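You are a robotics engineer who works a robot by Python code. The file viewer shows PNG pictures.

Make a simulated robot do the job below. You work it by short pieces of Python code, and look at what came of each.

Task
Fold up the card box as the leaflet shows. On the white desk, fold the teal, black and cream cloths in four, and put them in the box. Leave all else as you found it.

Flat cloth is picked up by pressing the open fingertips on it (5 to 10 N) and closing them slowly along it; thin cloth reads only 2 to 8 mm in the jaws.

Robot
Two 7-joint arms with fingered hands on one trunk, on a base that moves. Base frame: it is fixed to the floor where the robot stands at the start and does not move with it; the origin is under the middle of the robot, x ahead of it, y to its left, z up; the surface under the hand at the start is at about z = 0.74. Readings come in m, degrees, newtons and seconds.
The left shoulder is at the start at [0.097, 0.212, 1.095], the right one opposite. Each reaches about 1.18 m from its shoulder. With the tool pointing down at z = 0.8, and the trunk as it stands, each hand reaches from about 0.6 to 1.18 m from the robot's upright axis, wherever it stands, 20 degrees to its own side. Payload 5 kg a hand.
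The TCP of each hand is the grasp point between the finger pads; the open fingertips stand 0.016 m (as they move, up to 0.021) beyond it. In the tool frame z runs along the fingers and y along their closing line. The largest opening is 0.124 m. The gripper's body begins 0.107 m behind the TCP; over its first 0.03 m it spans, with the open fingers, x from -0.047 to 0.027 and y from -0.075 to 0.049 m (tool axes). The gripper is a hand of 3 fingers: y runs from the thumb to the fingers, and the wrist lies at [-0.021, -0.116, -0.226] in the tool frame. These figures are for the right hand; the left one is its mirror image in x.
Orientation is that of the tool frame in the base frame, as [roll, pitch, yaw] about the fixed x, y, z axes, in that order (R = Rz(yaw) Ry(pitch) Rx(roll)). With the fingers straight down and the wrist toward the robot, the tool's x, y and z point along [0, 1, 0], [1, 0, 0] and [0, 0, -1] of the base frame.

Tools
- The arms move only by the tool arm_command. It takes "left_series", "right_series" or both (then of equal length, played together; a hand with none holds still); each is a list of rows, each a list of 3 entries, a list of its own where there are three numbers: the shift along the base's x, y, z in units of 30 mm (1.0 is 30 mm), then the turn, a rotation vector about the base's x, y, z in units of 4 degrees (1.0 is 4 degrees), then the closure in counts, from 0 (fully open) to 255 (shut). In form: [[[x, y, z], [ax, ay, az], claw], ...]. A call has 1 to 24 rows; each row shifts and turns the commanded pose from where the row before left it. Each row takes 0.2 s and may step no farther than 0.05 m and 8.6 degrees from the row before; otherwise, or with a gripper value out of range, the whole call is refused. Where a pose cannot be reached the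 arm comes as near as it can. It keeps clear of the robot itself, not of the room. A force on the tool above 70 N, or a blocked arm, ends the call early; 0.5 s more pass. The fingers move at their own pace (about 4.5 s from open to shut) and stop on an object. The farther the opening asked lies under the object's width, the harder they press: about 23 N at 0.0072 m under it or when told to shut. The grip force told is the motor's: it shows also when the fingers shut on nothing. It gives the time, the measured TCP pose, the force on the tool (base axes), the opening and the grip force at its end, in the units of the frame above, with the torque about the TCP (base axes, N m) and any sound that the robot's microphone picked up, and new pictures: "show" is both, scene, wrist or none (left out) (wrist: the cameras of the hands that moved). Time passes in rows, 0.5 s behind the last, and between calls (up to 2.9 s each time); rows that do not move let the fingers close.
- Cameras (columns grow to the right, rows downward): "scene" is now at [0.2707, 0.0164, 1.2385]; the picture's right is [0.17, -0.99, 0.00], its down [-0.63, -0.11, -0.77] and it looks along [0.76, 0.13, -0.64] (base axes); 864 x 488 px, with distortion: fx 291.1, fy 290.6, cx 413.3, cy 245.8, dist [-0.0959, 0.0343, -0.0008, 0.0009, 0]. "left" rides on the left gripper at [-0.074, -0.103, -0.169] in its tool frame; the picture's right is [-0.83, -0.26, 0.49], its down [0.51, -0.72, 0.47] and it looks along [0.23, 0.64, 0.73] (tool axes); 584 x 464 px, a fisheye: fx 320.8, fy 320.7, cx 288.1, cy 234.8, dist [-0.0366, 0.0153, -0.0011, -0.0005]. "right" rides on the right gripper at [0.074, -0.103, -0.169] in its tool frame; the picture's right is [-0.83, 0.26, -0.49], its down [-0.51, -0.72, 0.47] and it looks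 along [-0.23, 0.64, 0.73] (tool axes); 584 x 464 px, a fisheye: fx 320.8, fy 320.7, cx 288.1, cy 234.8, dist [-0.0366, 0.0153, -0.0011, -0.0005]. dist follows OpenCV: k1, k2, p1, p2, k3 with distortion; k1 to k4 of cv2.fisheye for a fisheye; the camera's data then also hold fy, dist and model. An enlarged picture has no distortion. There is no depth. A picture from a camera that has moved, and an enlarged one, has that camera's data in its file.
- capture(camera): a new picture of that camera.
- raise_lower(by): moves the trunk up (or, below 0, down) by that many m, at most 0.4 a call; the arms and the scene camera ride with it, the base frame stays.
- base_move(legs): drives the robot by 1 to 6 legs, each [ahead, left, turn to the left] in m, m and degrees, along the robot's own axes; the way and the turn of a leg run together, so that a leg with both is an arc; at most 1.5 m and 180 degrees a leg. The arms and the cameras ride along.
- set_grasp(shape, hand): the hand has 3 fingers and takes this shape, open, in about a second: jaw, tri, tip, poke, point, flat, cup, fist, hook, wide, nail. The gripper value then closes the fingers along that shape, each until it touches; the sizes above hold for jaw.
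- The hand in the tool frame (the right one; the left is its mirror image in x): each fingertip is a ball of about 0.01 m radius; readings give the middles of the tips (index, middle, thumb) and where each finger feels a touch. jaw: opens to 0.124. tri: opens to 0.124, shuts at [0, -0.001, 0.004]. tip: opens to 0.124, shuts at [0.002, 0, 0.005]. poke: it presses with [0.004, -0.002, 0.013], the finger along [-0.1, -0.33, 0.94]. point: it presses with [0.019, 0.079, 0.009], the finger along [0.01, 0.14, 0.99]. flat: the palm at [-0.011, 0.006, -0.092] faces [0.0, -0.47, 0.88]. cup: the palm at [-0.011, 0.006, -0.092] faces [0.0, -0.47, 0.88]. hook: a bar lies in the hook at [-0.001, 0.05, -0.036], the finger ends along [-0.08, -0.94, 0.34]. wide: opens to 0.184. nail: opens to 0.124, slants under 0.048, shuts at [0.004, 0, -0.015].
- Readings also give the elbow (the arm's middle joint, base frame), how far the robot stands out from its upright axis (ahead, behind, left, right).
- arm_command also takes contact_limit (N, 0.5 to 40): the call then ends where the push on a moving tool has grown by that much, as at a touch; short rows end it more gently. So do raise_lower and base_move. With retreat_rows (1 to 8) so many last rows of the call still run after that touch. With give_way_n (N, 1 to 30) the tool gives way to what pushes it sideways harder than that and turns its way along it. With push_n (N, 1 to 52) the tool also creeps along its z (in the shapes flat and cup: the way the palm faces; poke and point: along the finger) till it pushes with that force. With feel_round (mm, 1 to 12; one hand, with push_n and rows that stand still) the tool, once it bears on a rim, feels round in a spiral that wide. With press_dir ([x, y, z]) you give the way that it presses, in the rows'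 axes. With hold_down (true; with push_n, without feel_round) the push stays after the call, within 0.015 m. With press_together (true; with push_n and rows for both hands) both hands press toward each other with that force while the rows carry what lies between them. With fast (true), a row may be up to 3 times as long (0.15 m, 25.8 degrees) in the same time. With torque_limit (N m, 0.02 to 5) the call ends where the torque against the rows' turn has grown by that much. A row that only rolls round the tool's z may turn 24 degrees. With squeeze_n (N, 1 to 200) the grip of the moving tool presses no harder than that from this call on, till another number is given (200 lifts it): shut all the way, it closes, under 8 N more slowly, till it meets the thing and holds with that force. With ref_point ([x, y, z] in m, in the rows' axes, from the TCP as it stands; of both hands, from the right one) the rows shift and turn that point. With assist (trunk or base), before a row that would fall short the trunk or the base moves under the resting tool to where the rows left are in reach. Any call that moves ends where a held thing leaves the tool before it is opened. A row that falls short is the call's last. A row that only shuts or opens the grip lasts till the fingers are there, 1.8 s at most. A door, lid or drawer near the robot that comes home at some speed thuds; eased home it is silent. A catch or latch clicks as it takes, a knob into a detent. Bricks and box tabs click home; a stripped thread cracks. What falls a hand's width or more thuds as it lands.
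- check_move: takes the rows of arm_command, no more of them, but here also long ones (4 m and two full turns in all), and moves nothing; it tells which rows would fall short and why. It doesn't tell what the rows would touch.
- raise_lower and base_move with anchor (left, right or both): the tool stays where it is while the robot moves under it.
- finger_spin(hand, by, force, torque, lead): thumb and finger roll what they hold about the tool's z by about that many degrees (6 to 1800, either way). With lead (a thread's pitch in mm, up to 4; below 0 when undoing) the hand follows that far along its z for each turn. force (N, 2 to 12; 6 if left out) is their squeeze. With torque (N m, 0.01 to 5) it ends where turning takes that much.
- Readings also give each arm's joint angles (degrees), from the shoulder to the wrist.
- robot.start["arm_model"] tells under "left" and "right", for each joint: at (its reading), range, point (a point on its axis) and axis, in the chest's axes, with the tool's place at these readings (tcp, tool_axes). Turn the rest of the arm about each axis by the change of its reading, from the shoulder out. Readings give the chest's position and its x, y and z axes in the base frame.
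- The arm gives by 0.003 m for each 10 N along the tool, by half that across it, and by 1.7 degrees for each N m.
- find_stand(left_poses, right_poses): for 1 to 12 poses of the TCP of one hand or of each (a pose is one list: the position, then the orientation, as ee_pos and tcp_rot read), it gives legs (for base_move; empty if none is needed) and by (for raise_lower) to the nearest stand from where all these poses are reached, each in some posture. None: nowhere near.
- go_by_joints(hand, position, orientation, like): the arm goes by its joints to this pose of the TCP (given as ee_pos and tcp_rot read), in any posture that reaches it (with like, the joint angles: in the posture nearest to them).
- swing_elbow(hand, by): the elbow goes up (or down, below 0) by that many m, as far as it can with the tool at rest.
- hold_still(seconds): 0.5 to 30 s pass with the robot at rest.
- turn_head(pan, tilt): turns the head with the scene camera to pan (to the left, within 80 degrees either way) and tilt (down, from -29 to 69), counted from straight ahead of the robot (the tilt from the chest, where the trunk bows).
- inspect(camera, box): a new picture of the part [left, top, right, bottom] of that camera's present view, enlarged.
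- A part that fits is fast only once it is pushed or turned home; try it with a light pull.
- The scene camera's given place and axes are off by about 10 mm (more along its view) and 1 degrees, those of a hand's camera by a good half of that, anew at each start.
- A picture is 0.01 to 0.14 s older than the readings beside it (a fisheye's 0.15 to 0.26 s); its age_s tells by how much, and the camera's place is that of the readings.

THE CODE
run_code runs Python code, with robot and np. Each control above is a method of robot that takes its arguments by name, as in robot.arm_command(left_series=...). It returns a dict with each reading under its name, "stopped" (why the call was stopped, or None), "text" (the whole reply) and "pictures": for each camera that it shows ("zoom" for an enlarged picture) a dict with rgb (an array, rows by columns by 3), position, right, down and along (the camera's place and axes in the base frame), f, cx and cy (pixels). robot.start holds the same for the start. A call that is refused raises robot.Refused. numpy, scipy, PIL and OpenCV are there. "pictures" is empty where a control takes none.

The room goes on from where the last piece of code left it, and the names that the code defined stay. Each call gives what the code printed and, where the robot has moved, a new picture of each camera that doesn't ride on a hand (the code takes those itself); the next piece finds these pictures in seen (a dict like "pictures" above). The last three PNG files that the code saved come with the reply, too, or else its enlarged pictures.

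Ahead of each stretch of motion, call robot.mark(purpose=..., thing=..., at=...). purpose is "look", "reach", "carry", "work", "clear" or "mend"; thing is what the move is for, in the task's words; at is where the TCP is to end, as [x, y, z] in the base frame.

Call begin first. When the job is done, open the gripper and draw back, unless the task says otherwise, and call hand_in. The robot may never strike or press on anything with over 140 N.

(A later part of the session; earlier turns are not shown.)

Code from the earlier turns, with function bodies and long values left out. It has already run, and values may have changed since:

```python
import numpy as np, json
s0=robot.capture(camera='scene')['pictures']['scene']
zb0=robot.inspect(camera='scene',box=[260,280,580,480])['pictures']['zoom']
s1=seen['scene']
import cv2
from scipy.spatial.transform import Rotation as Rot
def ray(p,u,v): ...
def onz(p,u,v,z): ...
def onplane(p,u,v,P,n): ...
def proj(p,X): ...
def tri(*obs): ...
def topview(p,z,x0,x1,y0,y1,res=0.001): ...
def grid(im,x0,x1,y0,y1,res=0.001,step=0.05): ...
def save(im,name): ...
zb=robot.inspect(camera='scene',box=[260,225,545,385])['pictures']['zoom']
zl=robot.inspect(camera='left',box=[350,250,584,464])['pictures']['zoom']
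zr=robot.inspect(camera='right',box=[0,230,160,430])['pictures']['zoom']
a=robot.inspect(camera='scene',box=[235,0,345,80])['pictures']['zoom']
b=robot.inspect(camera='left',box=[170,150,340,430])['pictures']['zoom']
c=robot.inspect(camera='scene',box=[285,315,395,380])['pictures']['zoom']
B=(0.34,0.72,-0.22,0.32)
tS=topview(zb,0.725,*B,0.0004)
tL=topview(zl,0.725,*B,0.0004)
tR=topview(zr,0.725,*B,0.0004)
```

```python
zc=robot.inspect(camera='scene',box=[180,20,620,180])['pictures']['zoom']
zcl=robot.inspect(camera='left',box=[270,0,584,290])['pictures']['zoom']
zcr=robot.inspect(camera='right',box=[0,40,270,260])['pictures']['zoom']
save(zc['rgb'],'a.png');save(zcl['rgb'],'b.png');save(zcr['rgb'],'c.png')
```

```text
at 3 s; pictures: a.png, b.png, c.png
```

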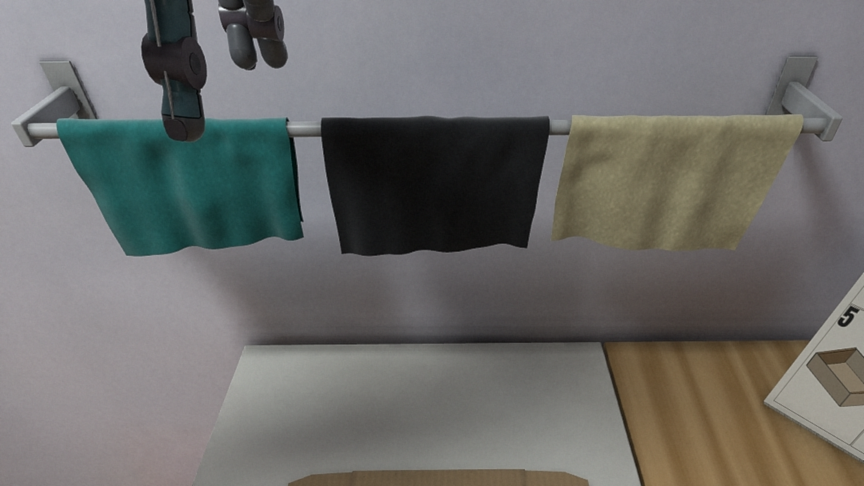

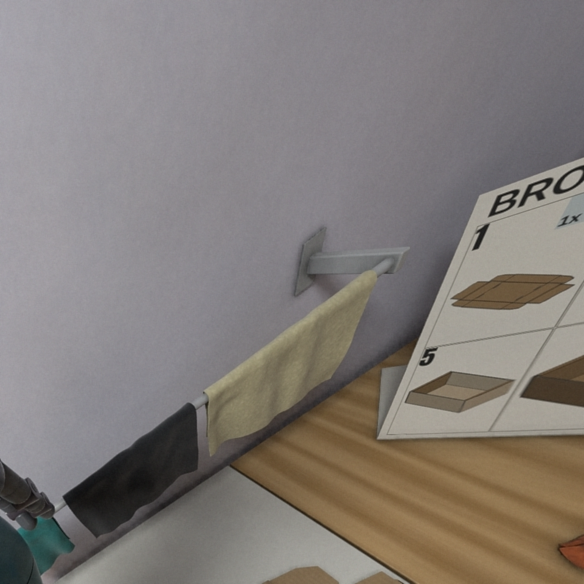

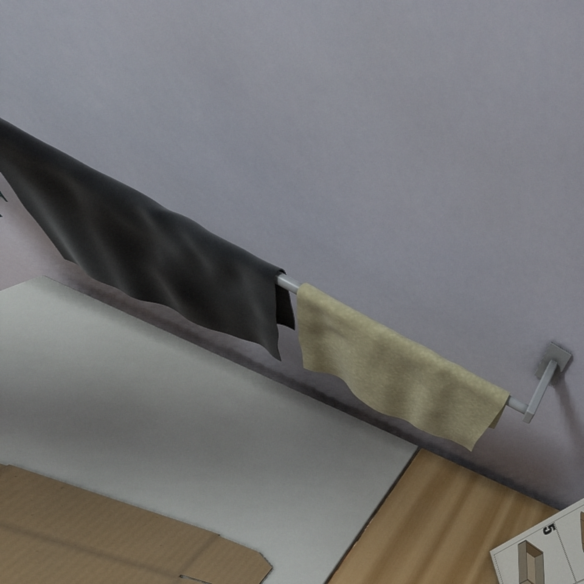

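```python
from scipy.optimize import least_squares
def t2px(p,c,r,z=0.725,B=(0.34,0.72,-0.22,0.32),res=0.0004):
    return tuple(proj(p,[B[1]-r*res,B[3]-c*res,z])[0])
tp={'fwl':((376,171),(366,171),(365,139)),'fwr':((886,121),(874,118),(878,90)),'nwl':((443,852),(437,854),None),'nwr':((955,801),(946,798),None),
'lif':((78,364),(69,366),None),'lin':((113,722),(106,725),None),'rif':((1217,249),(1200,247),(1208,221)),'rin':((1252,608),(1240,602),(1244,581)),
'fre':((1074,147),(1058,144),(1064,115)),'nre':((1133,739),(1123,733),(1124,709)),'sfr':((900,358),(890,356),(891,331)),'snr':((921,564),(912,561),(912,537)),
'sfl':((407,408),(400,408),None),'snl':((428,613),(421,614),None),'d1':((725,466),None,(716,439)),'d2':((745,454),None,(735,426))}
OBS={}
for k,v in tp.items():
    OBS[k]=[(cam,p)+t2px(p,*q) for cam,p,q in zip('SLR',(zb,zl,zr),v) if q]
OBS['blkTR']=[('S',zc,548,117),('L',zcl,192,403),('R',zcr,282,269)]
OBS['blkBR']=[('S',zc,527,247),('L',zcl,198,470),('R',zcr,281,360)]
OBS['blkBL']=[('S',zc,342,253),('L',zcl,97,537),('R',zcr,65,259)]
OBS['blkTL']=[('S',zc,322,118),('L',zcl,63,496)]
OBS['crTL']=[('S',zc,571,116),('L',zcl,205,391),('R',zcr,302,283)]
OBS['crBL']=[('S',zc,552,239),('L',zcl,211,456),('R',zcr,304,372)]
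OBS['crBR']=[('S',zc,736,250),('L',zcl,331,380),('R',zcr,473,451)]
OBS['crTR']=[('S',zc,802,116),('L',zcl,375,271),('R',zcr,509,394)]
OBS['deskFR']=[('S',zc,600,343),('L',zcl,228,466),('R',zcr,417,447)]
OBS['leaf']=[('S',zc,765,402),('L',zcl,378,436),('R',zcr,490,551)]
def corr(p,e):
    q=dict(p);Rm=np.stack([p['right'],p['down'],p['along']],1)
    q['position']=np.array(p['position'])+Rm@e[:3]
    R2=Rm@Rot.from_rotvec(e[3:]).as_matrix()
    q['right'],q['down'],q['along']=R2.T
    return q
keys=list(OBS);X0=np.array([tri(*[o[1:] for o in OBS[k]])[0] for k in keys])
sig={'S':np.array([.006,.006,.01,.011,.011,.011]),'L':np.array([.004,.004,.006,.007,.007,.007]),'R':np.array([.004,.004,.006,.007,.007,.007])}
def resid(w):
    E={c:w[6*i:6*i+6] for i,c in enumerate('SLR')};X=w[18:].reshape(-1,3);out=[E[c]/sig[c] for c in 'SLR']
    for k,x in zip(keys,X):
        for c,p,u,v in OBS[k]:
            o,r=ray(corr(p,E[c]),u,v);d=x-o;out.append((d/np.linalg.norm(d)-r)/(0.001 if k in tp else 0.003))
    return np.concatenate(out)
sol=least_squares(resid,np.concatenate([np.zeros(18),X0.ravel()]))
print(sol.cost);E={c:sol.x[6*i:6*i+6] for i,c in enumerate('SLR')};print(E)
PT=dict(zip(keys,sol.x[18:].reshape(-1,3)))
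for k in keys:print(k,PT[k])
```

```text
18.947247630637545
{'S': array([ 0.0023, -0.0047,  0.003 , -0.0001, -0.0059, -0.0001]), 'L': array([-0.0034, -0.0004, -0.0004,  0.0074,  0.004 , -0.0054]), 'R': array([-0.0008,  0.0045,  0.0012, -0.0025, -0.006 , -0.0013])}
fwl [0.6561 0.1715 0.7262]
fwr [ 0.6769 -0.0326  0.7256]
nwl [0.3835 0.1431 0.7289]
nwr [ 0.4045 -0.0604  0.7278]
lif [0.5778 0.2896 0.7282]
lin [0.435  0.2748 0.7286]
rif [ 0.6249 -0.1641  0.7264]
rin [ 0.482  -0.1788  0.7269]
fre [ 0.6666 -0.107   0.7257]
nre [ 0.4301 -0.1315  0.7268]
sfr [ 0.5811 -0.0384  0.7271]
snr [ 0.4991 -0.0469  0.7273]
sfl [0.5608 0.1581 0.7277]
snl [0.4787 0.1495 0.7283]
d1 [0.5379 0.0313 0.7272]
d2 [0.5429 0.0235 0.7271]
blkTR [ 0.8437 -0.0245  1.038 ]
blkBR [ 0.8306 -0.0149  0.9181]
blkBL [0.8159 0.187  0.9118]
blkTL [0.8246 0.1849 1.0377]
crTL [ 0.8446 -0.0444  1.0396]
crBL [ 0.8336 -0.0415  0.9248]
crBR [ 0.8607 -0.2474  0.908 ]
crTR [ 0.8651 -0.2586  1.0375]
deskFR [ 0.935  -0.1409  0.7208]
leaf [ 0.8208 -0.3478  0.7281]
at 3 s; pictures: none, as the robot has not moved
```

```python
YAW=np.radians(5.85)
def Rz(a): return Rot.from_euler('z',a,degrees=True).as_matrix()
def Ry(a): return Rot.from_euler('y',a,degrees=True).as_matrix()
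def Rx(a): return Rot.from_euler('x',a,degrees=True).as_matrix()
R0=np.array([[0,1,0],[1,0,0],[0,0,-1.]]).T
def ori(head,tilt=0,side=0):
    # head: direction (deg) of tool y on the desk; tilt>0: fingers point forward along that direction
    return Rz(head)@Ry(-tilt)@Rx(side)@R0
def eul(R): return list(Rot.from_matrix(R).as_euler('xyz',degrees=True))
def P6(p,R): return [float(x) for x in list(p)+eul(R)]
print(ori(0,30))
Ls=[P6([0.53,0.11,0.745],ori(-70,15)),P6([0.5,0.28,0.75],ori(-84,35)),P6([0.8,0.3,0.95],ori(6,50)),P6([0.42,0.2,0.74],ori(6,0))]
Rs=[P6([0.41,0.0,0.75],ori(6,35)),P6([0.66,0.02,0.75],ori(6,-25)),P6([0.55,-0.16,0.75],ori(96,35)),P6([0.85,-0.2,0.95],ori(6,50)),P6([0.42,0.0,0.74],ori(6,0))]
print(robot.find_stand(left_poses=Ls,right_poses=Rs)['text'])
for p in Ls: print('L',robot.find_stand(left_poses=[p])['text'].replace('\n',' '))
for p in Rs: print('R',robot.find_stand(right_poses=[p])['text'].replace('\n',' '))
```

```text
[[ 0.     0.866  0.5  ]
 [ 1.     0.     0.   ]
 [ 0.     0.5   -0.866]]
legs: []
by: 0.2
L legs: [] by: 0.0
L legs: [] by: 0.0
L legs: [] by: 0.0
L legs: [] by: 0.2
R legs: [] by: 0.1
R legs: [] by: 0.0
R legs: [] by: 0.0
R legs: [] by: 0.0
R legs: [] by: 0.1
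at 3 s; pictures: scene
```

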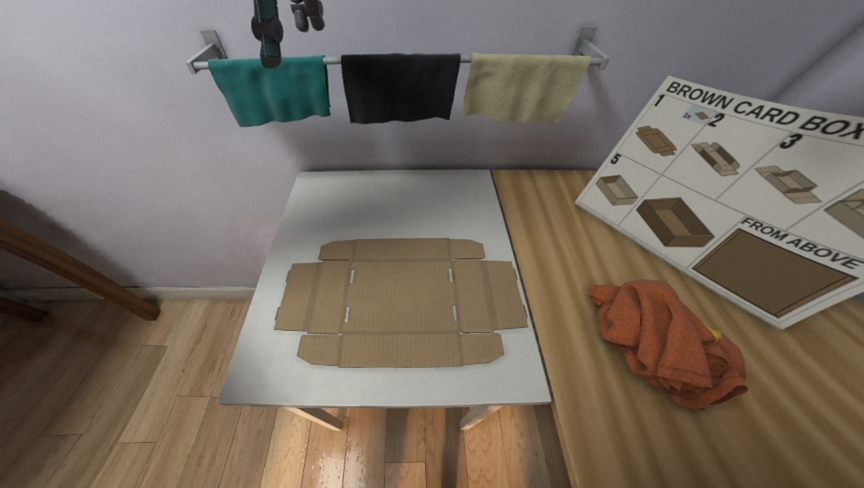

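```python
AM=robot.start['arm_model']
def fk_chest(h,q):
    m=AM[h];R=np.eye(3);t=np.zeros(3);pts=[];axs=[]
    for i in range(7):
        a=np.array(m['axis'][i]);a=a/np.linalg.norm(a);p=np.array(m['point'][i])
        pts.append(R@p+t);axs.append(R@a)
        Ri=Rot.from_rotvec(a*np.radians(q[i]-m['at'][i])).as_matrix()
        t=t+R@(p-Ri@p);R=R@Ri
    return R@np.array(m['tcp'])+t,R@np.array(m['tool_axes']).T,np.array(pts),np.array(axs)
def chest_of(r): return np.array(r['chest position']),np.array(r['chest axes']).T
def fk(h,q,ch):
    p,R,pts,ax=fk_chest(h,q);return ch[0]+ch[1]@p,ch[1]@R,ch[0]+pts@ch[1].T,ax@ch[1].T
def ik(h,p,R,ch,q0,it=150):
    q=np.array(q0,float);rg=np.array(AM[h]['range']);mid=rg.mean(1);hw=(rg[:,1]-rg[:,0])/2
    for k in range(it):
        P,RR,pts,ax=fk(h,q,ch)
        e=np.concatenate([p-P,0.3*Rot.from_matrix(R@RR.T).as_rotvec()])
        J=np.vstack([np.cross(ax,P-pts).T,0.3*ax.T])
        Ji=J.T@np.linalg.inv(J@J.T+1e-4*np.eye(6))
        g=-((q-mid)/hw)**5*0.15
        dq=Ji@e+(np.eye(7)-Ji@J)@g*(k<it-15)
        dq*=min(1,0.2/max(1e-9,np.abs(dq).max()))
        q=np.clip(q+np.degrees(dq),rg[:,0],rg[:,1])
    return q,np.linalg.norm(e),np.min(np.minimum(q-rg[:,0],rg[:,1]-q)),pts[3],pts[5]
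ch0=chest_of(robot.start)
print(fk('right',robot.start['right_joint angles'],ch0)[0])
for k,uv in dict(leafBL=(351,248),leafBR=(509,255),or1=(401,305),or2=(515,320),or3=(460,347),shirt=(570,296),tabedge=(500,480),tabedge0=(430,420),tabcorner=(420,178),tabfar=(740,315)).items(): print(k,onz(s1,*uv,0.725))
print(tri((s0,684,167),(s1,351,131),(zcl,479,194)))
for back in (0,0.15,0.25,0.3):
    ch=(ch0[0]+[-back,0.0,0],ch0[1]);print('back',back)
    for h,S in (('left',Ls),('right',Rs)):
        for p in S:
            q,e,m,el,w=ik(h,np.array(p[:3]),Rot.from_euler('xyz',p[3:],degrees=True).as_matrix(),ch,robot.start[h+'_joint angles'])
            print(' ',h,np.round(p[:3],2),np.round(q),round(e,3),round(m),np.round(el,2),np.round(w,2))
```

```text
[ 0.6691 -0.3752  1.1856]
leafBL [ 0.8102 -0.3424  0.725 ]
leafBR [ 0.5033 -0.6397  0.725 ]
or1 [ 0.569  -0.3179  0.725 ]
or2 [ 0.3742 -0.471   0.725 ]
or3 [ 0.4118 -0.336   0.725 ]
shirt [ 0.3228 -0.6242  0.725 ]
tabedge [ 0.2279 -0.2151  0.725 ]
tabedge0 [ 0.355  -0.1983  0.725 ]
tabcorner [ 0.9875 -0.7663  0.725 ]
tabfar [ 0.0299 -0.8575  0.725 ]
(array([ 0.9283, -0.4612,  0.9865]), [0.006, 0.003, 0.0048])
back 0
  left [0.53 0.11 0.74] [ 81.  69. -65. 133.  79. -37. -15.] 0.0 11 [0.25 0.65 0.96] [0.49 0.28 0.93]
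  left [0.5  0.28 0.75] [  42.   86.  -33.  117.  157.  -49. -104.] 0.0 7 [0.13 0.69 1.04] [0.5  0.51 0.87]
  left [0.8  0.3  0.95] [ 85.  67. -56. 128.  -8. -62.  82.] 0.0 16 [0.27 0.64 0.97] [0.55 0.3  1.01]
  left [0.42 0.2  0.74] [ 81.  74. -77. 144.  21. -91.  90.] 0.176 0 [0.22 0.66 0.98] [0.39 0.26 0.91]
  right [0.41 0.   0.75] [ -66.  147.   55.  144.  -27. -115.  102.] 0.178 0 [ 0.5  -0.45  0.99] [ 0.32 -0.07  0.86]
  right [0.66 0.02 0.75] [-51. 147.  75. 108.  76. -73.  76.] 0.043 0 [ 0.52 -0.44  1.11] [ 0.66 -0.04  1.  ]
  right [ 0.55 -0.16  0.75] [ -61.  111.   69.  112.  164.  -46. -107.] 0.001 0 [ 0.3  -0.65  1.06] [ 0.59 -0.38  0.87]
  right [ 0.85 -0.2   0.95] [-34. 125.  53. 121. -12. -57. 115.] 0.0 22 [ 0.38 -0.59  1.18] [ 0.61 -0.25  1.01]
  right [0.42 0.   0.74] [ -62.  147.   69.  144.   32. -101.  116.] 0.096 0 [ 0.51 -0.44  1.03] [ 0.36 -0.04  0.94]
back 0.15
  left [0.53 0.11 0.74] [ 83.  56. -57. 112.  90. -47. -29.] 0.0 32 [0.18 0.59 0.91] [0.49 0.28 0.93]
  left [0.5  0.28 0.75] [ 50.  46.  -6.  97. 116. -80. -71.] 0.0 35 [0.07 0.55 0.78] [0.5  0.51 0.87]
  left [0.8  0.3  0.95] [ 91.  53. -54. 105.  -6. -52.  73.] 0.0 39 [0.22 0.57 0.93] [0.55 0.3  1.01]
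  left [0.42 0.2  0.74] [ 94.  64. -77. 141.  33. -85.  83.] 0.0 3 [0.16 0.63 0.98] [0.3  0.21 0.97]
  right [0.41 0.   0.75] [ -66.  147.   60.  142.  -13. -105.  109.] 0.016 0 [ 0.35 -0.45  0.99] [ 0.19 -0.05  0.87]
  right [0.66 0.02 0.75] [-56. 147.  81.  84.  79. -74.  57.] 0.136 0 [ 0.37 -0.44  1.08] [ 0.67 -0.13  1.  ]
  right [ 0.55 -0.16  0.75] [ -66.  124.   80.   89.  164.  -57. -103.] 0.005 0 [ 0.24 -0.59  1.03] [ 0.6  -0.38  0.87]
  right [ 0.85 -0.2   0.95] [-42. 134.  62.  97. -11. -44. 116.] 0.0 13 [ 0.3  -0.53  1.15] [ 0.61 -0.25  1.01]
  right [0.42 0.   0.74] [-48. 147.  64. 135.  39. -78. 108.] 0.003 0 [ 0.37 -0.45  1.12] [ 0.31 -0.04  0.97]
back 0.25
  left [0.53 0.11 0.74] [ 85.  45. -51.  96.  92. -55. -38.] 0.0 48 [0.13 0.53 0.88] [0.49 0.28 0.93]
  left [0.5  0.28 0.75] [ 66.  41. -15.  81. 114. -84. -74.] 0.0 31 [0.06 0.52 0.8 ] [0.5  0.51 0.87]
  left [0.8  0.3  0.95] [ 95.  43. -54.  87.  -5. -43.  68.] 0.0 57 [0.18 0.52 0.93] [0.55 0.3  1.01]
  left [0.42 0.2  0.74] [ 98.  59. -76. 127.  37. -80.  76.] 0.0 17 [0.1  0.6  0.97] [0.3  0.21 0.97]
  right [0.41 0.   0.75] [-59. 147.  59. 132.  -6. -92. 113.] 0.003 0 [ 0.26 -0.45  1.04] [ 0.19 -0.05  0.87]
  right [0.66 0.02 0.75] [-57. 147.  82.  67.  82. -73.  46.] 0.244 0 [ 0.27 -0.44  1.07] [ 0.65 -0.23  1.  ]
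  right [ 0.55 -0.16  0.75] [ -66.  135.   83.   69.  164.  -67. -103.] 0.016 0 [ 0.2  -0.53  1.02] [ 0.6  -0.38  0.88]
  right [ 0.85 -0.2   0.95] [-48. 143.  68.  77. -11. -34. 116.] 0.0 4 [ 0.25 -0.48  1.13] [ 0.61 -0.25  1.01]
  right [0.42 0.   0.74] [-48. 147.  65. 122.  44. -69.  98.] 0.003 0 [ 0.27 -0.45  1.13] [ 0.31 -0.04  0.97]
back 0.3
  left [0.53 0.11 0.74] [ 86.  39. -49.  87.  92. -59. -42.] 0.0 56 [0.11 0.5  0.87] [0.49 0.28 0.93]
  left [0.5  0.28 0.75] [ 73.  38. -19.  71. 113. -86. -77.] 0.0 29 [0.06 0.5  0.81] [0.5  0.51 0.87]
  left [0.8  0.3  0.95] [ 98.  38. -53.  77.  -5. -38.  66.] 0.0 61 [0.16 0.48 0.93] [0.55 0.3  1.01]
  left [0.42 0.2  0.74] [ 99.  55. -75. 120.  38. -78.  72.] 0.0 24 [0.07 0.59 0.97] [0.3  0.21 0.97]
  right [0.41 0.   0.75] [-57. 147.  60. 126.  -4. -85. 113.] 0.002 0 [ 0.21 -0.45  1.06] [ 0.19 -0.05  0.87]
  right [0.66 0.02 0.75] [-57. 147.  83.  59.  84. -72.  41.] 0.308 0 [ 0.22 -0.44  1.07] [ 0.63 -0.29  1.  ]
  right [ 0.55 -0.16  0.75] [ -66.  142.   84.   56.  164.  -73. -103.] 0.022 0 [ 0.19 -0.48  1.01] [ 0.6  -0.38  0.89]
  right [ 0.85 -0.2   0.95] [-52. 147.  72.  65. -12. -27. 115.] 0.011 0 [ 0.22 -0.44  1.1 ] [ 0.61 -0.26  1.01]
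  right [0.42 0.   0.74] [-49. 147.  67. 115.  46. -66.  92.] 0.009 0 [ 0.22 -0.44  1.12] [ 0.31 -0.04  0.97]
at 3 s; pictures: none, as the robot has not moved
```

```python
robot.mark(purpose='look',thing='floor behind the robot',at=[0.67,0.19,1.11])
r=robot.turn_head(pan=80,tilt=55)
```

```text
at 5 s; pictures: scene
```

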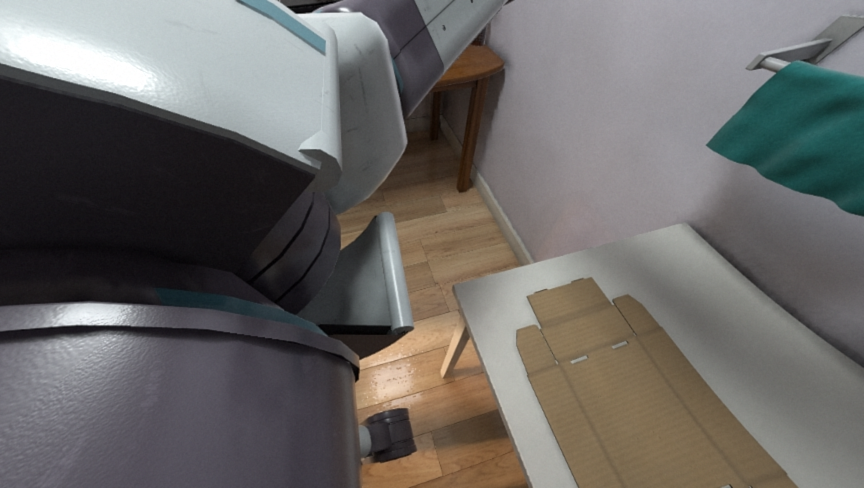

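```python
s3=seen['scene'];print({k:v for k,v in s3.items() if k!='rgb'})
print(onz(s3,385,435,0.04),ray(s3,400,300))
r=robot.inspect(camera='scene',box=[260,180,520,488])
r=robot.inspect(camera='left',box=[430,330,584,464])
```

```text
{'position': array([0.1894, 0.0794, 1.2148]), 'right': array([ 0.9849, -0.1732,  0.    ]), 'down': array([-0.142 , -0.8075, -0.5726]), 'along': array([ 0.0991,  0.5639, -0.8199]), 'f': 291.1, 'cx': 413.3, 'cy': 245.8, 'fy': 290.6, 'dist': array([-0.0959,  0.0343, -0.0008,  0.0009,  0.    ]), 'model': 'radial', 'age_s': 0.08}
[0.0949 0.1127 0.04  ] (array([0.1894, 0.0794, 1.2148]), array([ 0.0268,  0.413 , -0.9103]))
at 5 s; pictures: 043_zoom.png, 044_zoom.png
```

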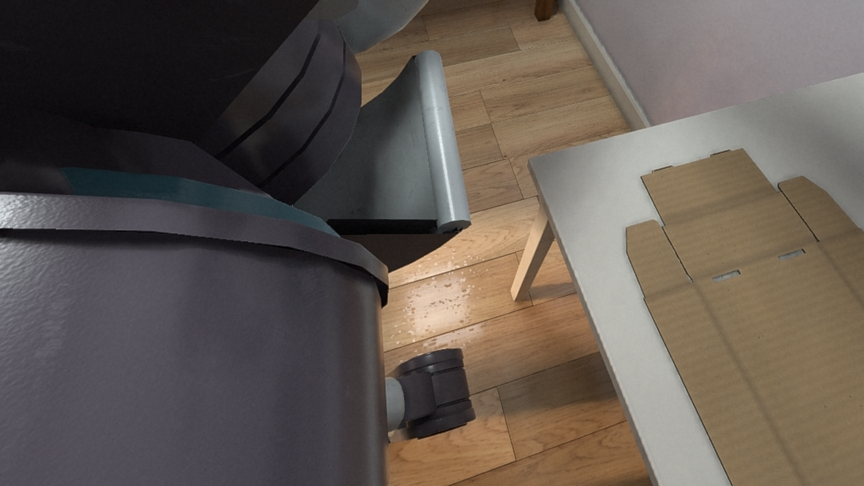

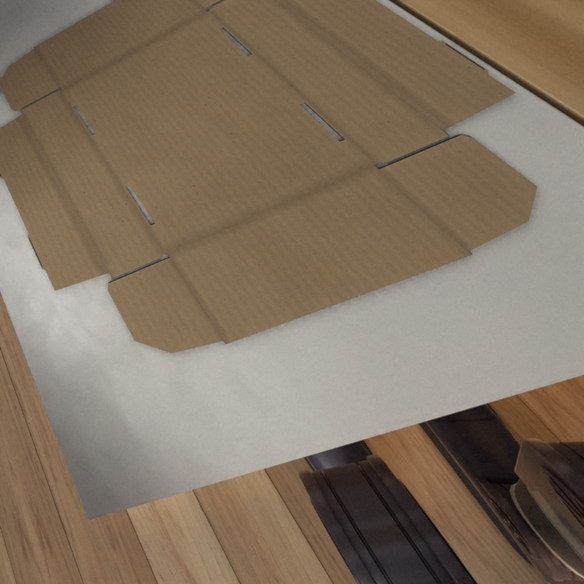

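```python
robot.mark(purpose='reach',thing='card box',at=[0.47,0.19,1.21])
r=robot.turn_head(pan=4,tilt=45)
r=robot.base_move(legs=[[-0.2,0,0]])
print(r['stopped'],r['robot x, y, heading'])
if not r['stopped']:
    r=robot.raise_lower(by=0.1)
print(r['text'])
```

```text
None [-0.194, -0.0018, -0.2]
clock: 10.8
left_ee_pos: [0.477, 0.1904, 1.2107]
left_tcp_rot: [-179.4, -0.2, 89.9]
left_force: [0.1, 0.0, 0.0]
left_moment: [-0.01, -0.01, -0.01]
left_opening: 0.1239
left_grasp_force: 0.0
left_shape: jaw
left_fingertips: [[-0.0094, 0.071, 0.0045], [0.0162, 0.0706, 0.0051], [0.0003, -0.072, 0.0009]]
left_joint angles: [110.5, 44.3, -42.0, 117.7, 65.3, -113.3, 54.3]
left_elbow: [0.2443, 0.5279, 1.151]
right_ee_pos: [0.4729, -0.3764, 1.2843]
right_tcp_rot: [179.7, 0.0, 89.8]
right_force: [0.2, 0.1, 0.0]
right_moment: [-0.01, 0.02, -0.01]
right_opening: 0.1237
right_grasp_force: 0.0
right_shape: jaw
right_fingertips: [[0.0089, 0.0702, 0.0037], [-0.0161, 0.072, 0.0049], [-0.0003, -0.072, 0.0024]]
right_joint angles: [20.5, 123.6, 29.6, 108.2, 105.7, -62.4, 36.0]
right_elbow: [-0.0359, -0.6011, 1.4579]
trunk travel left (down, up): [-0.384, 0.179]
robot x, y, heading: [-0.194, -0.0018, -0.2]
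stands out: [0.77, 0.28, 0.62, 0.7]
chest position: [-0.1316, -0.0001, 1.199]
chest axes: [[0.8592, -0.001, -0.5117], [0.0013, 1.0, 0.0001], [0.5117, -0.0008, 0.8592]]
head pan, tilt: [3.9, 45.1]
at 11 s; pictures: scene
```

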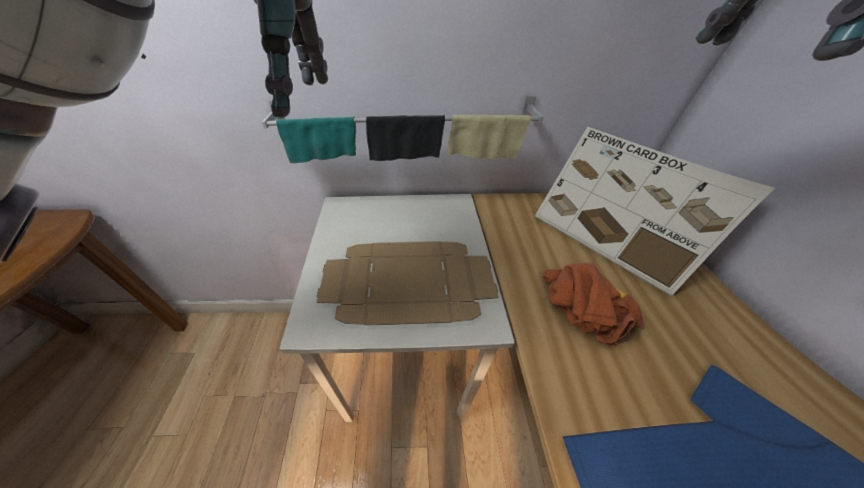

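```python
last=r;ch=chest_of(r)
def cz(p,cam): return corr(p,E[cam])
def zoom(box,cam='scene'):
    return cz(robot.inspect(camera=cam,box=[int(b) for b in box])['pictures']['zoom'],{'scene':'S','left':'L','right':'R'}[cam])
def mark_pts(p,pts,col=(255,0,0),im=None):
    im=p['rgb'].copy() if im is None else im
    for u,v in proj(p,pts):
        if np.isfinite(u) and abs(u)<5000 and abs(v)<5000: cv2.circle(im,(int(round(u*8)),int(round(v*8))),20,col,1,cv2.LINE_AA,3)
    return im
z4=zoom([305,230,510,335])
save(mark_pts(z4,[PT[k] for k in tp]),'a.png')
l4=cz(robot.capture(camera='left')['pictures']['left'],'L');r4=cz(robot.capture(camera='right')['pictures']['right'],'R')
save(np.hstack([mark_pts(l4,list(PT.values())),mark_pts(r4,list(PT.values()))]),'b.png')
qL=last['left_joint angles']
for h,S in (('left',Ls),('right',Rs)):
    for p in S:
        q,e,m,el,w=ik(h,np.array(p[:3]),Rot.from_euler('xyz',p[3:],degrees=True).as_matrix(),ch,qL)
        print(' ',h,np.round(p[:3],2),np.round(q),round(e,3),round(m),np.round(el,2),np.round(w,2))
print(fk('right',qL,ch)[:2],fk('left',qL,ch)[:2])
```

```text
left [0.53 0.11 0.74] [ 67.  43. -45.  98.  86. -54. -42.] 0.0 46 [0.12 0.52 0.91] [0.49 0.28 0.93]
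  left [0.5  0.28 0.75] [ 52.  39. -13.  80. 112. -83. -82.] 0.0 32 [0.06 0.51 0.85] [0.5  0.51 0.87]
  left [0.8  0.3  0.95] [ 73.  40. -40.  91. -14. -41.  66.] 0.0 53 [0.17 0.5  0.93] [0.55 0.3  1.01]
  left [0.42 0.2  0.74] [ 72.  57. -66. 127.  24. -79.  75.] 0.0 17 [0.09 0.6  0.98] [0.3  0.21 0.97]
  right [0.41 0.   0.75] [ 40.  29. -52. 128. -34. -66.  60.] 0.0 16 [-0.02 -0.42  0.77] [ 0.19 -0.04  0.87]
  right [0.66 0.02 0.75] [102.  16. -81.  64.  64. -77.  43.] 0.0 38 [ 0.33 -0.31  1.05] [ 0.65 -0.    1.  ]
  right [ 0.55 -0.16  0.75] [ 67.  31. -28.  70. 112. -86. -85.] 0.0 29 [ 0.16 -0.45  0.87] [ 0.59 -0.38  0.87]
  right [ 0.85 -0.2   0.95] [ 79.  32. -43.  81.  -7. -29.  56.] 0.0 55 [ 0.22 -0.44  0.93] [ 0.61 -0.25  1.01]
  right [0.42 0.   0.74] [ 84.  36. -80. 122.  23. -85.  76.] 0.0 22 [ 0.21 -0.47  0.95] [ 0.31 -0.03  0.97]
(array([ 0.4763, -0.1928,  1.2103]), array([[ 0.002 ,  1.    , -0.0104],
       [ 1.    , -0.002 , -0.0046],
       [-0.0047, -0.0104, -1.    ]])) (array([0.4768, 0.1912, 1.2105]), array([[ 0.0003,  1.    , -0.0104],
       [ 1.    , -0.0003,  0.0048],
       [ 0.0048, -0.0104, -1.    ]]))
at 11 s; pictures: a.png, b.png
```

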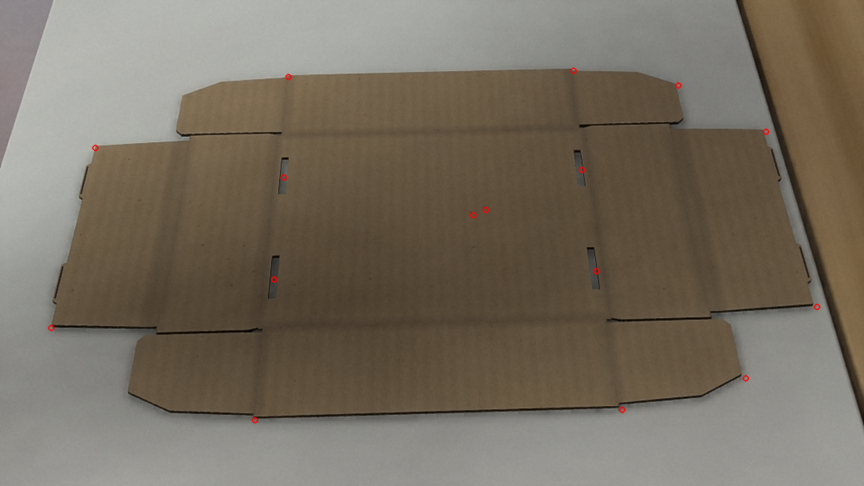

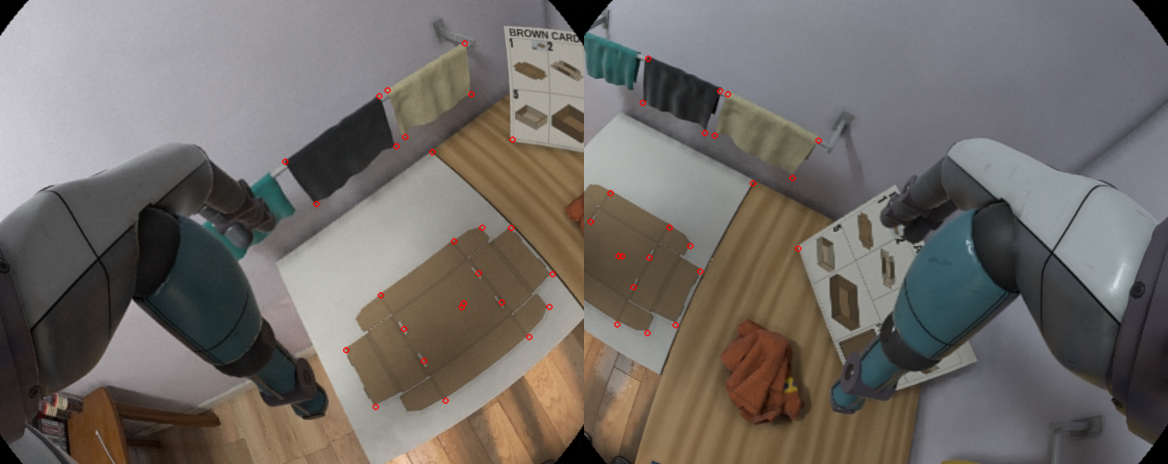

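```python
from scipy.spatial.transform import Slerp
H=('left','right')
claw={'left':0,'right':0}
def pose(h,r=None):
    r=r or last
    return np.array(r[h+'_ee_pos']),Rot.from_euler('xyz',r[h+'_tcp_rot'],degrees=True).as_matrix()
def tips(h,r=None):
    r=r or last;p,R=pose(h,r);return p+np.array(r[h+'_fingertips'])@R.T
def cl(op): return int(round(np.clip(255*(1-op/0.124),0,255)))
def seg(p0,R0_,p1,R1,c0,c1,n=None,v=0.04,w=8.0):
    rv=Rot.from_matrix(R1@R0_.T).as_rotvec();a=np.degrees(np.linalg.norm(rv))
    if n is None: n=max(1,int(np.ceil(max(np.linalg.norm(p1-p0)/v,a/w)-1e-9)))
    return [(p0+(p1-p0)*k/n,Rot.from_rotvec(rv*k/n).as_matrix()@R0_,c1) for k in range(1,n+1)]
def path(h,wps,start=None,v=0.04,w=8.0):
    # wps: (p,R,claw[,n]); None keeps
    p,R=start or pose(h);c=claw[h];out=[]
    for wp in wps:
        p1=p if wp[0] is None else np.array(wp[0],float);R1=R if wp[1] is None else wp[1];c1=c if wp[2] is None else wp[2]
        out+=seg(p,R,p1,R1,c,c1,wp[3] if len(wp)>3 else None,v,w);p,R,c=p1,R1,c1
    return out
def rows(h,pl,start=None):
    p,R=start or pose(h);out=[]
    for p1,R1,c in pl:
        out.append([[float(x) for x in (p1-p)/0.03],[float(x) for x in np.degrees(Rot.from_matrix(R1@R.T).as_rotvec())/4],int(c)]);p,R=p1,R1
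    return out
def brief(r,hs=H):
    print('t',r['clock'],'stopped:',r['stopped'])
    for h in hs:
        print(h,r[h+'_ee_pos'],r[h+'_tcp_rot'],'F',r[h+'_force'],'op',r[h+'_opening'],'g',r[h+'_grasp_force'],'elb',r[h+'_elbow'],'q',r[h+'_joint angles'])
    known=set(robot.start.keys())
    for k in r:
        if k not in known: print('  ',k,':',r[k])
def series(L,Rr):
    kw={};n=max(len(L or []),len(Rr or []))
    for h,pl in (('left',L),('right',Rr)):
        if pl:
            pl=list(pl)+[pl[-1]]*(n-len(pl));kw[h+'_series']=rows(h,pl)
    return kw,n
def chk(L=None,R=None):
    kw,n=series(L,R)
    if n>24:
        for k in kw:
            a=kw[k];m=int(np.ceil(n/24));b=[]
            for i in range(0,n,m):
                rr=Rot.identity()
                for x in a[i:i+m]: rr=Rot.from_rotvec(np.array(x[1])*4,degrees=True)*rr
                b.append([[float(t) for t in np.sum([x[0] for x in a[i:i+m]],0)],[float(t) for t in rr.as_rotvec(degrees=True)/4],a[min(i+m,n)-1][2]])
            kw[k]=b
    t=robot.check_move(**kw)['text'];print(n,'rows:',t)
def send(quiet=False,**kw):
    global last
    r=robot.arm_command(**kw);last=r
    for h in H:
        if h+'_series' in kw: claw[h]=kw[h+'_series'][-1][2]
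    if not quiet or r['stopped']: brief(r,[h for h in H if h+'_series' in kw])
    return r
def go(L=None,R=None,**opt):
    kw,n=series(L,R)
    for i in range(0,n,24):
        r=send(quiet=(i+24<n),**{k:v[i:i+24] for k,v in kw.items()},**opt)
        if r['stopped']: break
    return r
def rel(h,d,n=1,c=None,rv=(0,0,0)):
    return [[[float(x)/0.03/n for x in d],[float(x)/4/n for x in rv],int(claw[h] if c is None else c)] for i in range(n)]
def ik2(h,p,R,q0=None,ez=1.0,it=200):
    q=np.array(q0 if q0 is not None else qL,float);rg=np.array(AM[h]['range']);mid=rg.mean(1);hw=(rg[:,1]-rg[:,0])/2;ch=chest_of(last)
    for k in range(it):
        P,RR,pts,ax=fk(h,q,ch)
        e=np.concatenate([p-P,0.3*Rot.from_matrix(R@RR.T).as_rotvec()])
        J=np.vstack([np.cross(ax,P-pts).T,0.3*ax.T]);Ji=J.T@np.linalg.inv(J@J.T+1e-4*np.eye(6))
        Je=np.zeros(7);Je[:3]=np.cross(ax[:3],pts[3]-pts[:3])[:,2]
        g=-((q-mid)/hw)**7*0.15+Je*(ez-pts[3][2])*2
        dq=Ji@e+(np.eye(7)-Ji@J)@g*(k<it-15);dq*=min(1,0.2/max(1e-9,np.abs(dq).max()))
        q=np.clip(q+np.degrees(dq),rg[:,0],rg[:,1])
    return q,round(np.linalg.norm(e),4),round(np.min(np.minimum(q-rg[:,0],rg[:,1]-q))),pts[3],pts[5]
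# box frame: v ahead, u left
BC=np.array([0.530,0.0556,0.735]);BY=5.85
def bx(v,u,z=0.): return BC+Rz(BY)@np.array([v,u,z])
for args in [(bx(-0.16,-0.05,0.1),ori(BY,25)),(bx(-0.13,-0.05,0.02),ori(BY,25)),(bx(-0.13,-0.05,0.02),ori(BY,40)),(bx(0.13,-0.05,0.02),ori(BY,-25)),(bx(0.0,-0.22,0.02),ori(BY+90,25))]:
    print(ik2('right',*args))
print(ik2('left',bx(0,0.05,0.02),ori(BY-90,0)))
chk(L=path('left',[(bx(0,0.05,0.06),ori(BY-90,0),cl(0.04))]))
```

```text
(array([ 89.1016,  40.2238, -92.3741, 139.3397,  -5.2401, -93.9974,  88.1955]), np.float64(0.0), 5, array([ 0.2148, -0.4937,  0.9834]), array([ 0.1789, -0.0522,  0.9904]))
(array([ 88.3593,  39.2899, -98.8827, 129.7932, -10.4893, -86.1609,  93.9584]), np.float64(0.0), 14, array([ 0.2135, -0.4876,  0.9734]), array([ 0.2087, -0.0491,  0.9104]))
(array([  84.0813,   38.8783, -103.5579,  127.6902,  -32.7127,  -88.2255,   98.6099]), np.float64(0.0), 16, array([ 0.1961, -0.4852,  0.9462]), array([ 0.1755, -0.0525,  0.8533]))
(array([ 97.8002,  14.104 , -71.0555,  63.7223,  56.6871, -81.921 ,  40.178 ]), np.float64(0.0), 33, array([ 0.3245, -0.2959,  1.0151]), array([ 0.657 , -0.0031,  1.0083]))
(array([ 80.4441,  42.5766, -56.9133,  74.5783, 123.6525, -71.3985, -85.16  ]), np.float64(0.0), 40, array([ 0.1817, -0.5136,  0.9624]), array([ 0.5941, -0.3602,  0.9105]))
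(array([ 87.6138,  43.5093, -67.8704,  93.8643,  91.6807, -61.4522, -44.8731]), np.float64(0.0), 50, array([0.2033, 0.5165, 0.9979]), array([0.5344, 0.2226, 0.9805]))
11 rows: every row is in reach
left fingertips at the last pose, as now bent (base frame): [[0.523, 0.035, 0.792], [0.547, 0.037, 0.791], [0.517, 0.178, 0.794]]
at 11 s; pictures: scene
```

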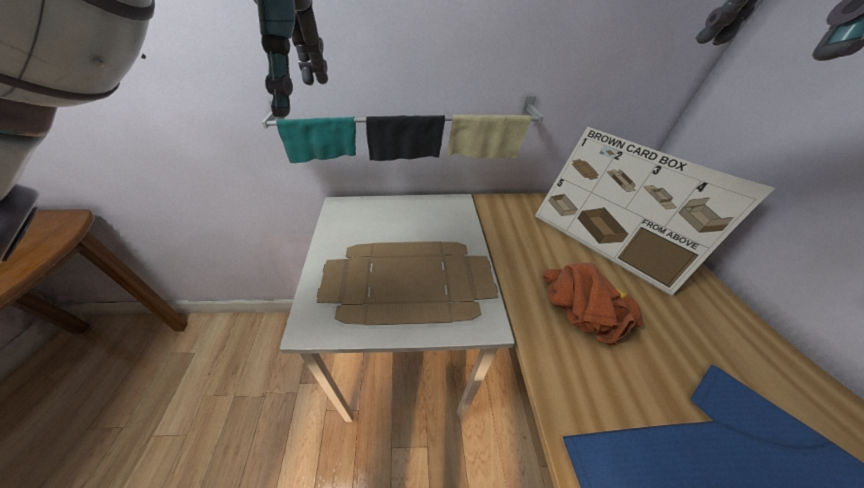

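```python
s1c=cz(s1,'S')
zt=zoom([400,370,584,464],'right')
save(zt['rgb'],'a.png');save(r4['rgb'],'b.png')
A=onz(s1c,515,220,0.733);Bq=onz(s1c,740,313,0.733);print(A,Bq)
n=np.cross(Bq-A,[0,0,1]);n/=np.linalg.norm(n);print(n)
print('bracket',onplane(s1c,634,40,A,n))
s=1 if n[1]>0 else -1
for uv in [(615,45),(665,40),(600,178),(762,232),(860,30)]: print(uv,onplane(s1c,*uv,A+s*n*0.09,n))
print(tri((s1c,634,40),(r4,478,428)),tri((s1c,665,40),(r4,385,458)))
qa=np.array(last['right_joint angles']);qb=ik2('right',bx(-0.15,-0.06,0.11),ori(BY+5,15))[0]
for t in np.linspace(0,1,11):
    P,_,pts,_=fk('right',qa+(qb-qa)*t,chest_of(last));print(round(t,1),P,pts[3])
```

```text
[ 0.5862 -0.786   0.733 ] [ 0.0417 -0.8554  0.733 ]
[-0.1265  0.992   0.    ]
bracket [ 0.4515 -0.8032  1.2065]
(615, 45) [ 0.4522 -0.7124  1.2023]
(665, 40) [ 0.3863 -0.7208  1.2119]
(600, 178) [ 0.3934 -0.7199  0.9715]
(762, 232) [ 0.1331 -0.7531  0.9595]
(860, 30) [ 0.2195 -0.742   1.211 ]
(array([ 0.4443, -0.7474,  1.2077]), [0.0079, 0.0079]) (array([ 0.371 , -0.5505,  1.2167]), [0.0202, 0.0202])
0.0 [ 0.4727 -0.3757  1.2844] [-0.0346 -0.6006  1.4581]
0.1 [ 0.451  -0.4656  1.2172] [-0.0686 -0.6386  1.4029]
0.2 [ 0.4288 -0.5189  1.1366] [-0.089  -0.6668  1.3388]
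0.3 [ 0.4131 -0.534   1.0514] [-0.094  -0.6842  1.2701]
0.4 [ 0.4069 -0.5135  0.9711] [-0.0831 -0.6903  1.2014]
0.5 [ 0.4091 -0.4628  0.9039] [-0.0569 -0.6852  1.1372]
0.6 [ 0.4161 -0.389   0.8553] [-0.0173 -0.6692  1.0818]
0.7 [ 0.4225 -0.3001  0.8274] [ 0.0326 -0.6429  1.0385]
0.8 [ 0.4225 -0.2039  0.8191] [ 0.0893 -0.6074  1.0098]
0.9 [ 0.4115 -0.108   0.8269] [ 0.1487 -0.5639  0.997 ]
1.0 [ 0.3869 -0.0194  0.845 ] [ 0.2067 -0.5139  1.0001]
at 11 s; pictures: a.png, b.png
```

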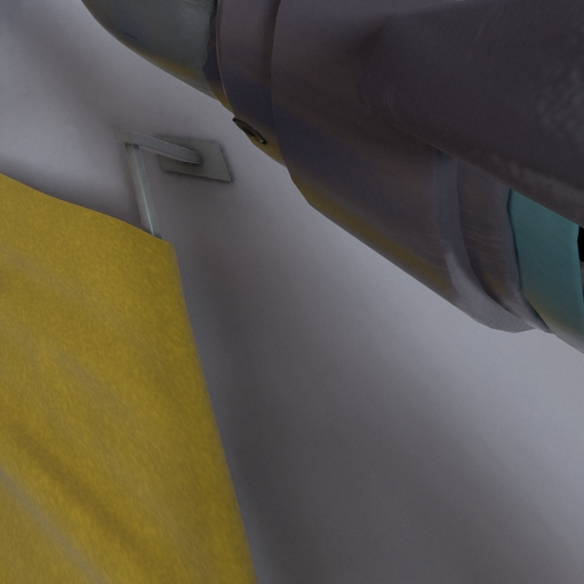

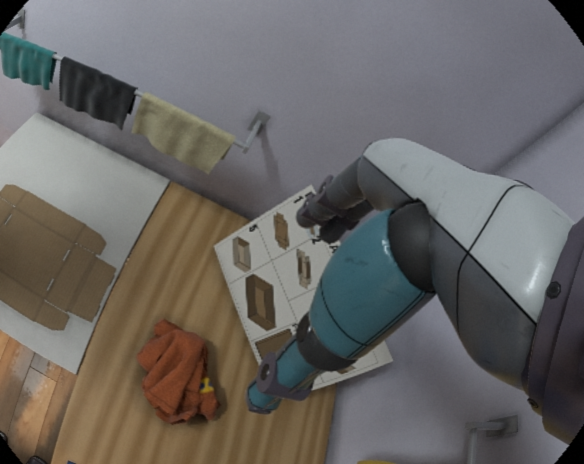

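```python
a=tri((s1c,615,45),(zt,128,140));b=tri((s1c,634,40),(zt,198,158));c=tri((s1c,667,42),(zt,160,240));print(a,b,c,sep='\n')
crop=cv2.resize(s1['rgb'][0:250,580:864],None,fx=3,fy=3,interpolation=cv2.INTER_CUBIC);save(crop,'a.png')
chk(R=path('right',[(bx(-0.15,-0.06,0.11),ori(BY+5,15),0)]))
```

```text
(array([ 0.4553, -0.7317,  1.2018]), [0.0029, 0.0029])
(array([ 0.4671, -0.8557,  1.2038]), [0.0012, 0.0012])
(array([ 0.3861, -0.7403,  1.2087]), [0.0004, 0.0004])
15 rows: every row is in reach
right fingertips at the last pose, as now bent (base frame): [[0.453, 0.003, 0.861], [0.459, -0.021, 0.86], [0.319, -0.032, 0.826]]
at 11 s; pictures: scene, a.png
```

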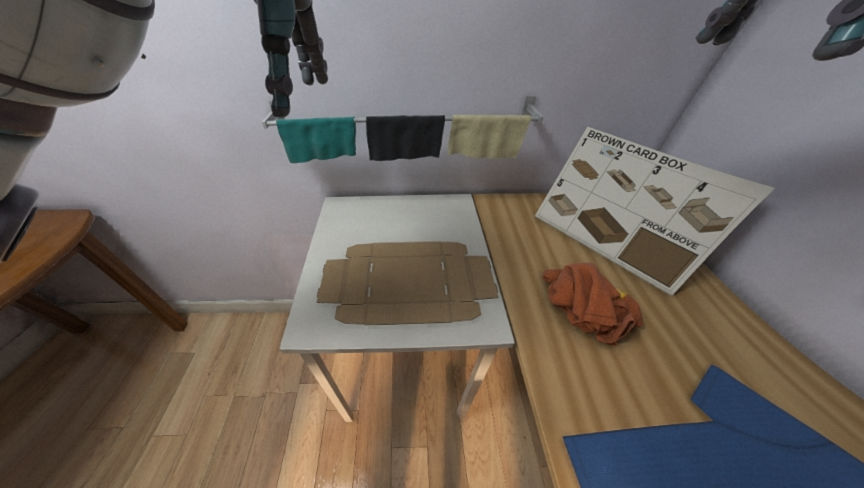

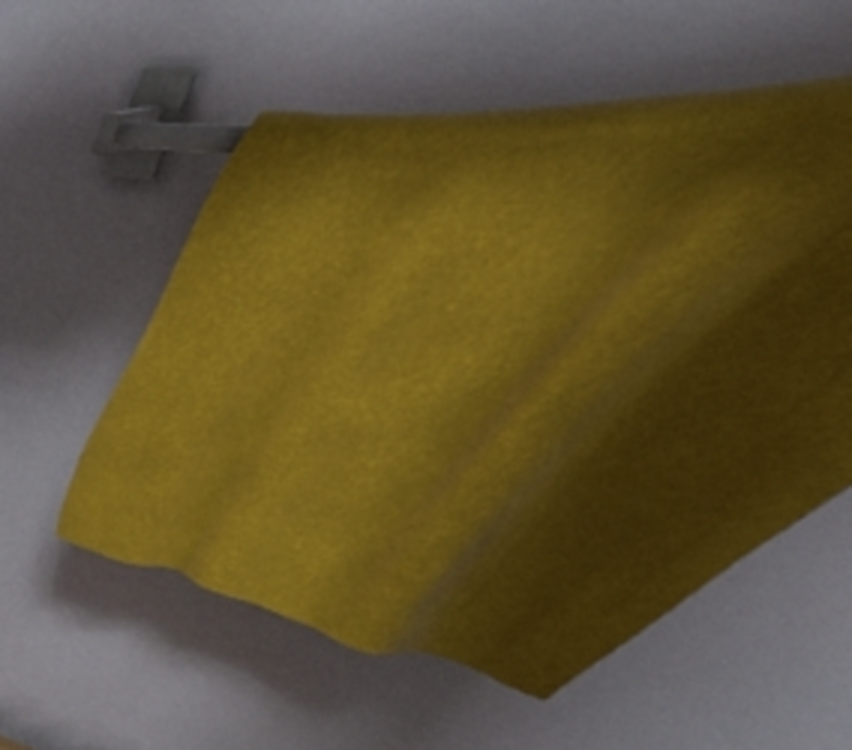

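```python
pR=bx(-0.15,-0.06,0.10);RR=ori(BY+5,15);pL=bx(0,0.05,0.05);RL=ori(BY-90,0)
robot.mark(purpose='reach',thing='card box',at=list(pR))
last=robot.set_grasp(shape='nail',hand='right');print(last['right_fingertips'],last['right_opening'])
Lp=path('left',[(pL,RL,cl(0.045),15)]);Rp=path('right',[(pR,RR,cl(0.04),15)])
r=go(Lp[:7],Rp[:7]);print(last['right_fingertips'],last['stands out'])
```

```text
[[0.0001, 0.0711, 0.0034], [-0.013, -0.0041, -0.0506], [-0.0003, -0.072, 0.0024]] 0.1161
t 14.4 stopped: None
left [0.4992, 0.1511, 1.012] [-179.7, -0.1, 50.5] F [0.0, 0.0, 0.2] op 0.046 g 0.2 elb [0.182, 0.5659, 1.062] q [93.4, 51.1, -49.1, 117.0, 71.3, -79.2, 17.5]
right [0.4335, -0.2094, 1.0753] [172.8, -0.2, 95.0] F [0.0, 0.2, 0.2] op 0.0405 g 0.1 elb [0.0498, -0.5678, 1.464] q [5.1, 129.8, 29.0, 134.8, 64.6, -46.0, 83.3]
   left joints allow a turn about the tool's z of : [190.0, -150.0]
   right joints allow a turn about the tool's z of : [110.0, -30.0]
[[0.0043, 0.0298, -0.0152], [-0.0128, -0.0036, -0.0579], [0.0027, -0.0312, -0.0175]] [0.78, 0.28, 0.66, 0.66]
at 14 s; pictures: scene
```

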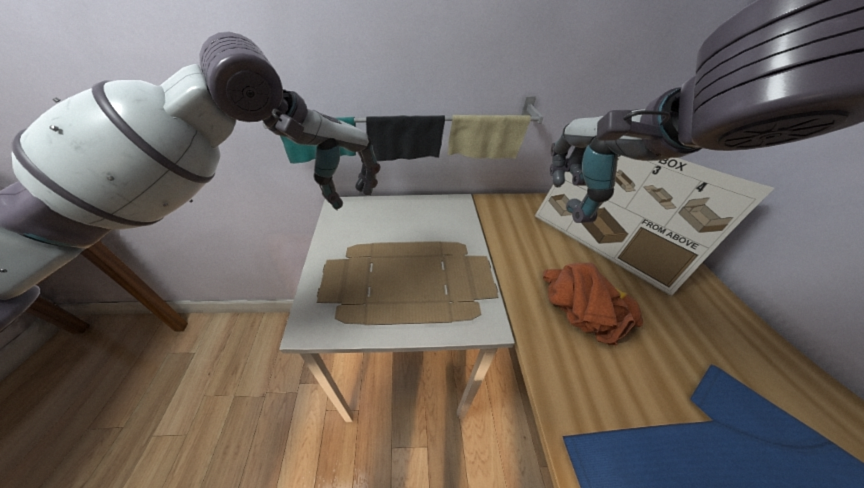

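```python
za=zoom([530,130,640,235]);save(za['rgb'],'a.png')
zn=zoom([180,170,380,370],'right');save(zn['rgb'],'b.png')
r5=cz(robot.capture(camera='right')['pictures']['right'],'R');l5=cz(robot.capture(camera='left')['pictures']['left'],'L')
save(np.hstack([mark_pts(l5,list(PT.values())),mark_pts(r5,list(PT.values()))]),'c.png')
print(tips('right'),proj(za,tips('right')))
```

```text
[[ 0.4607 -0.2028  1.0941]
 [ 0.4238 -0.2233  1.1322]
 [ 0.4002 -0.2096  1.0888]] [[325.4819 215.256 ]
 [475.9859 171.5077]
 [398.5058 330.9087]]
at 14 s; pictures: a.png, b.png, c.png
```

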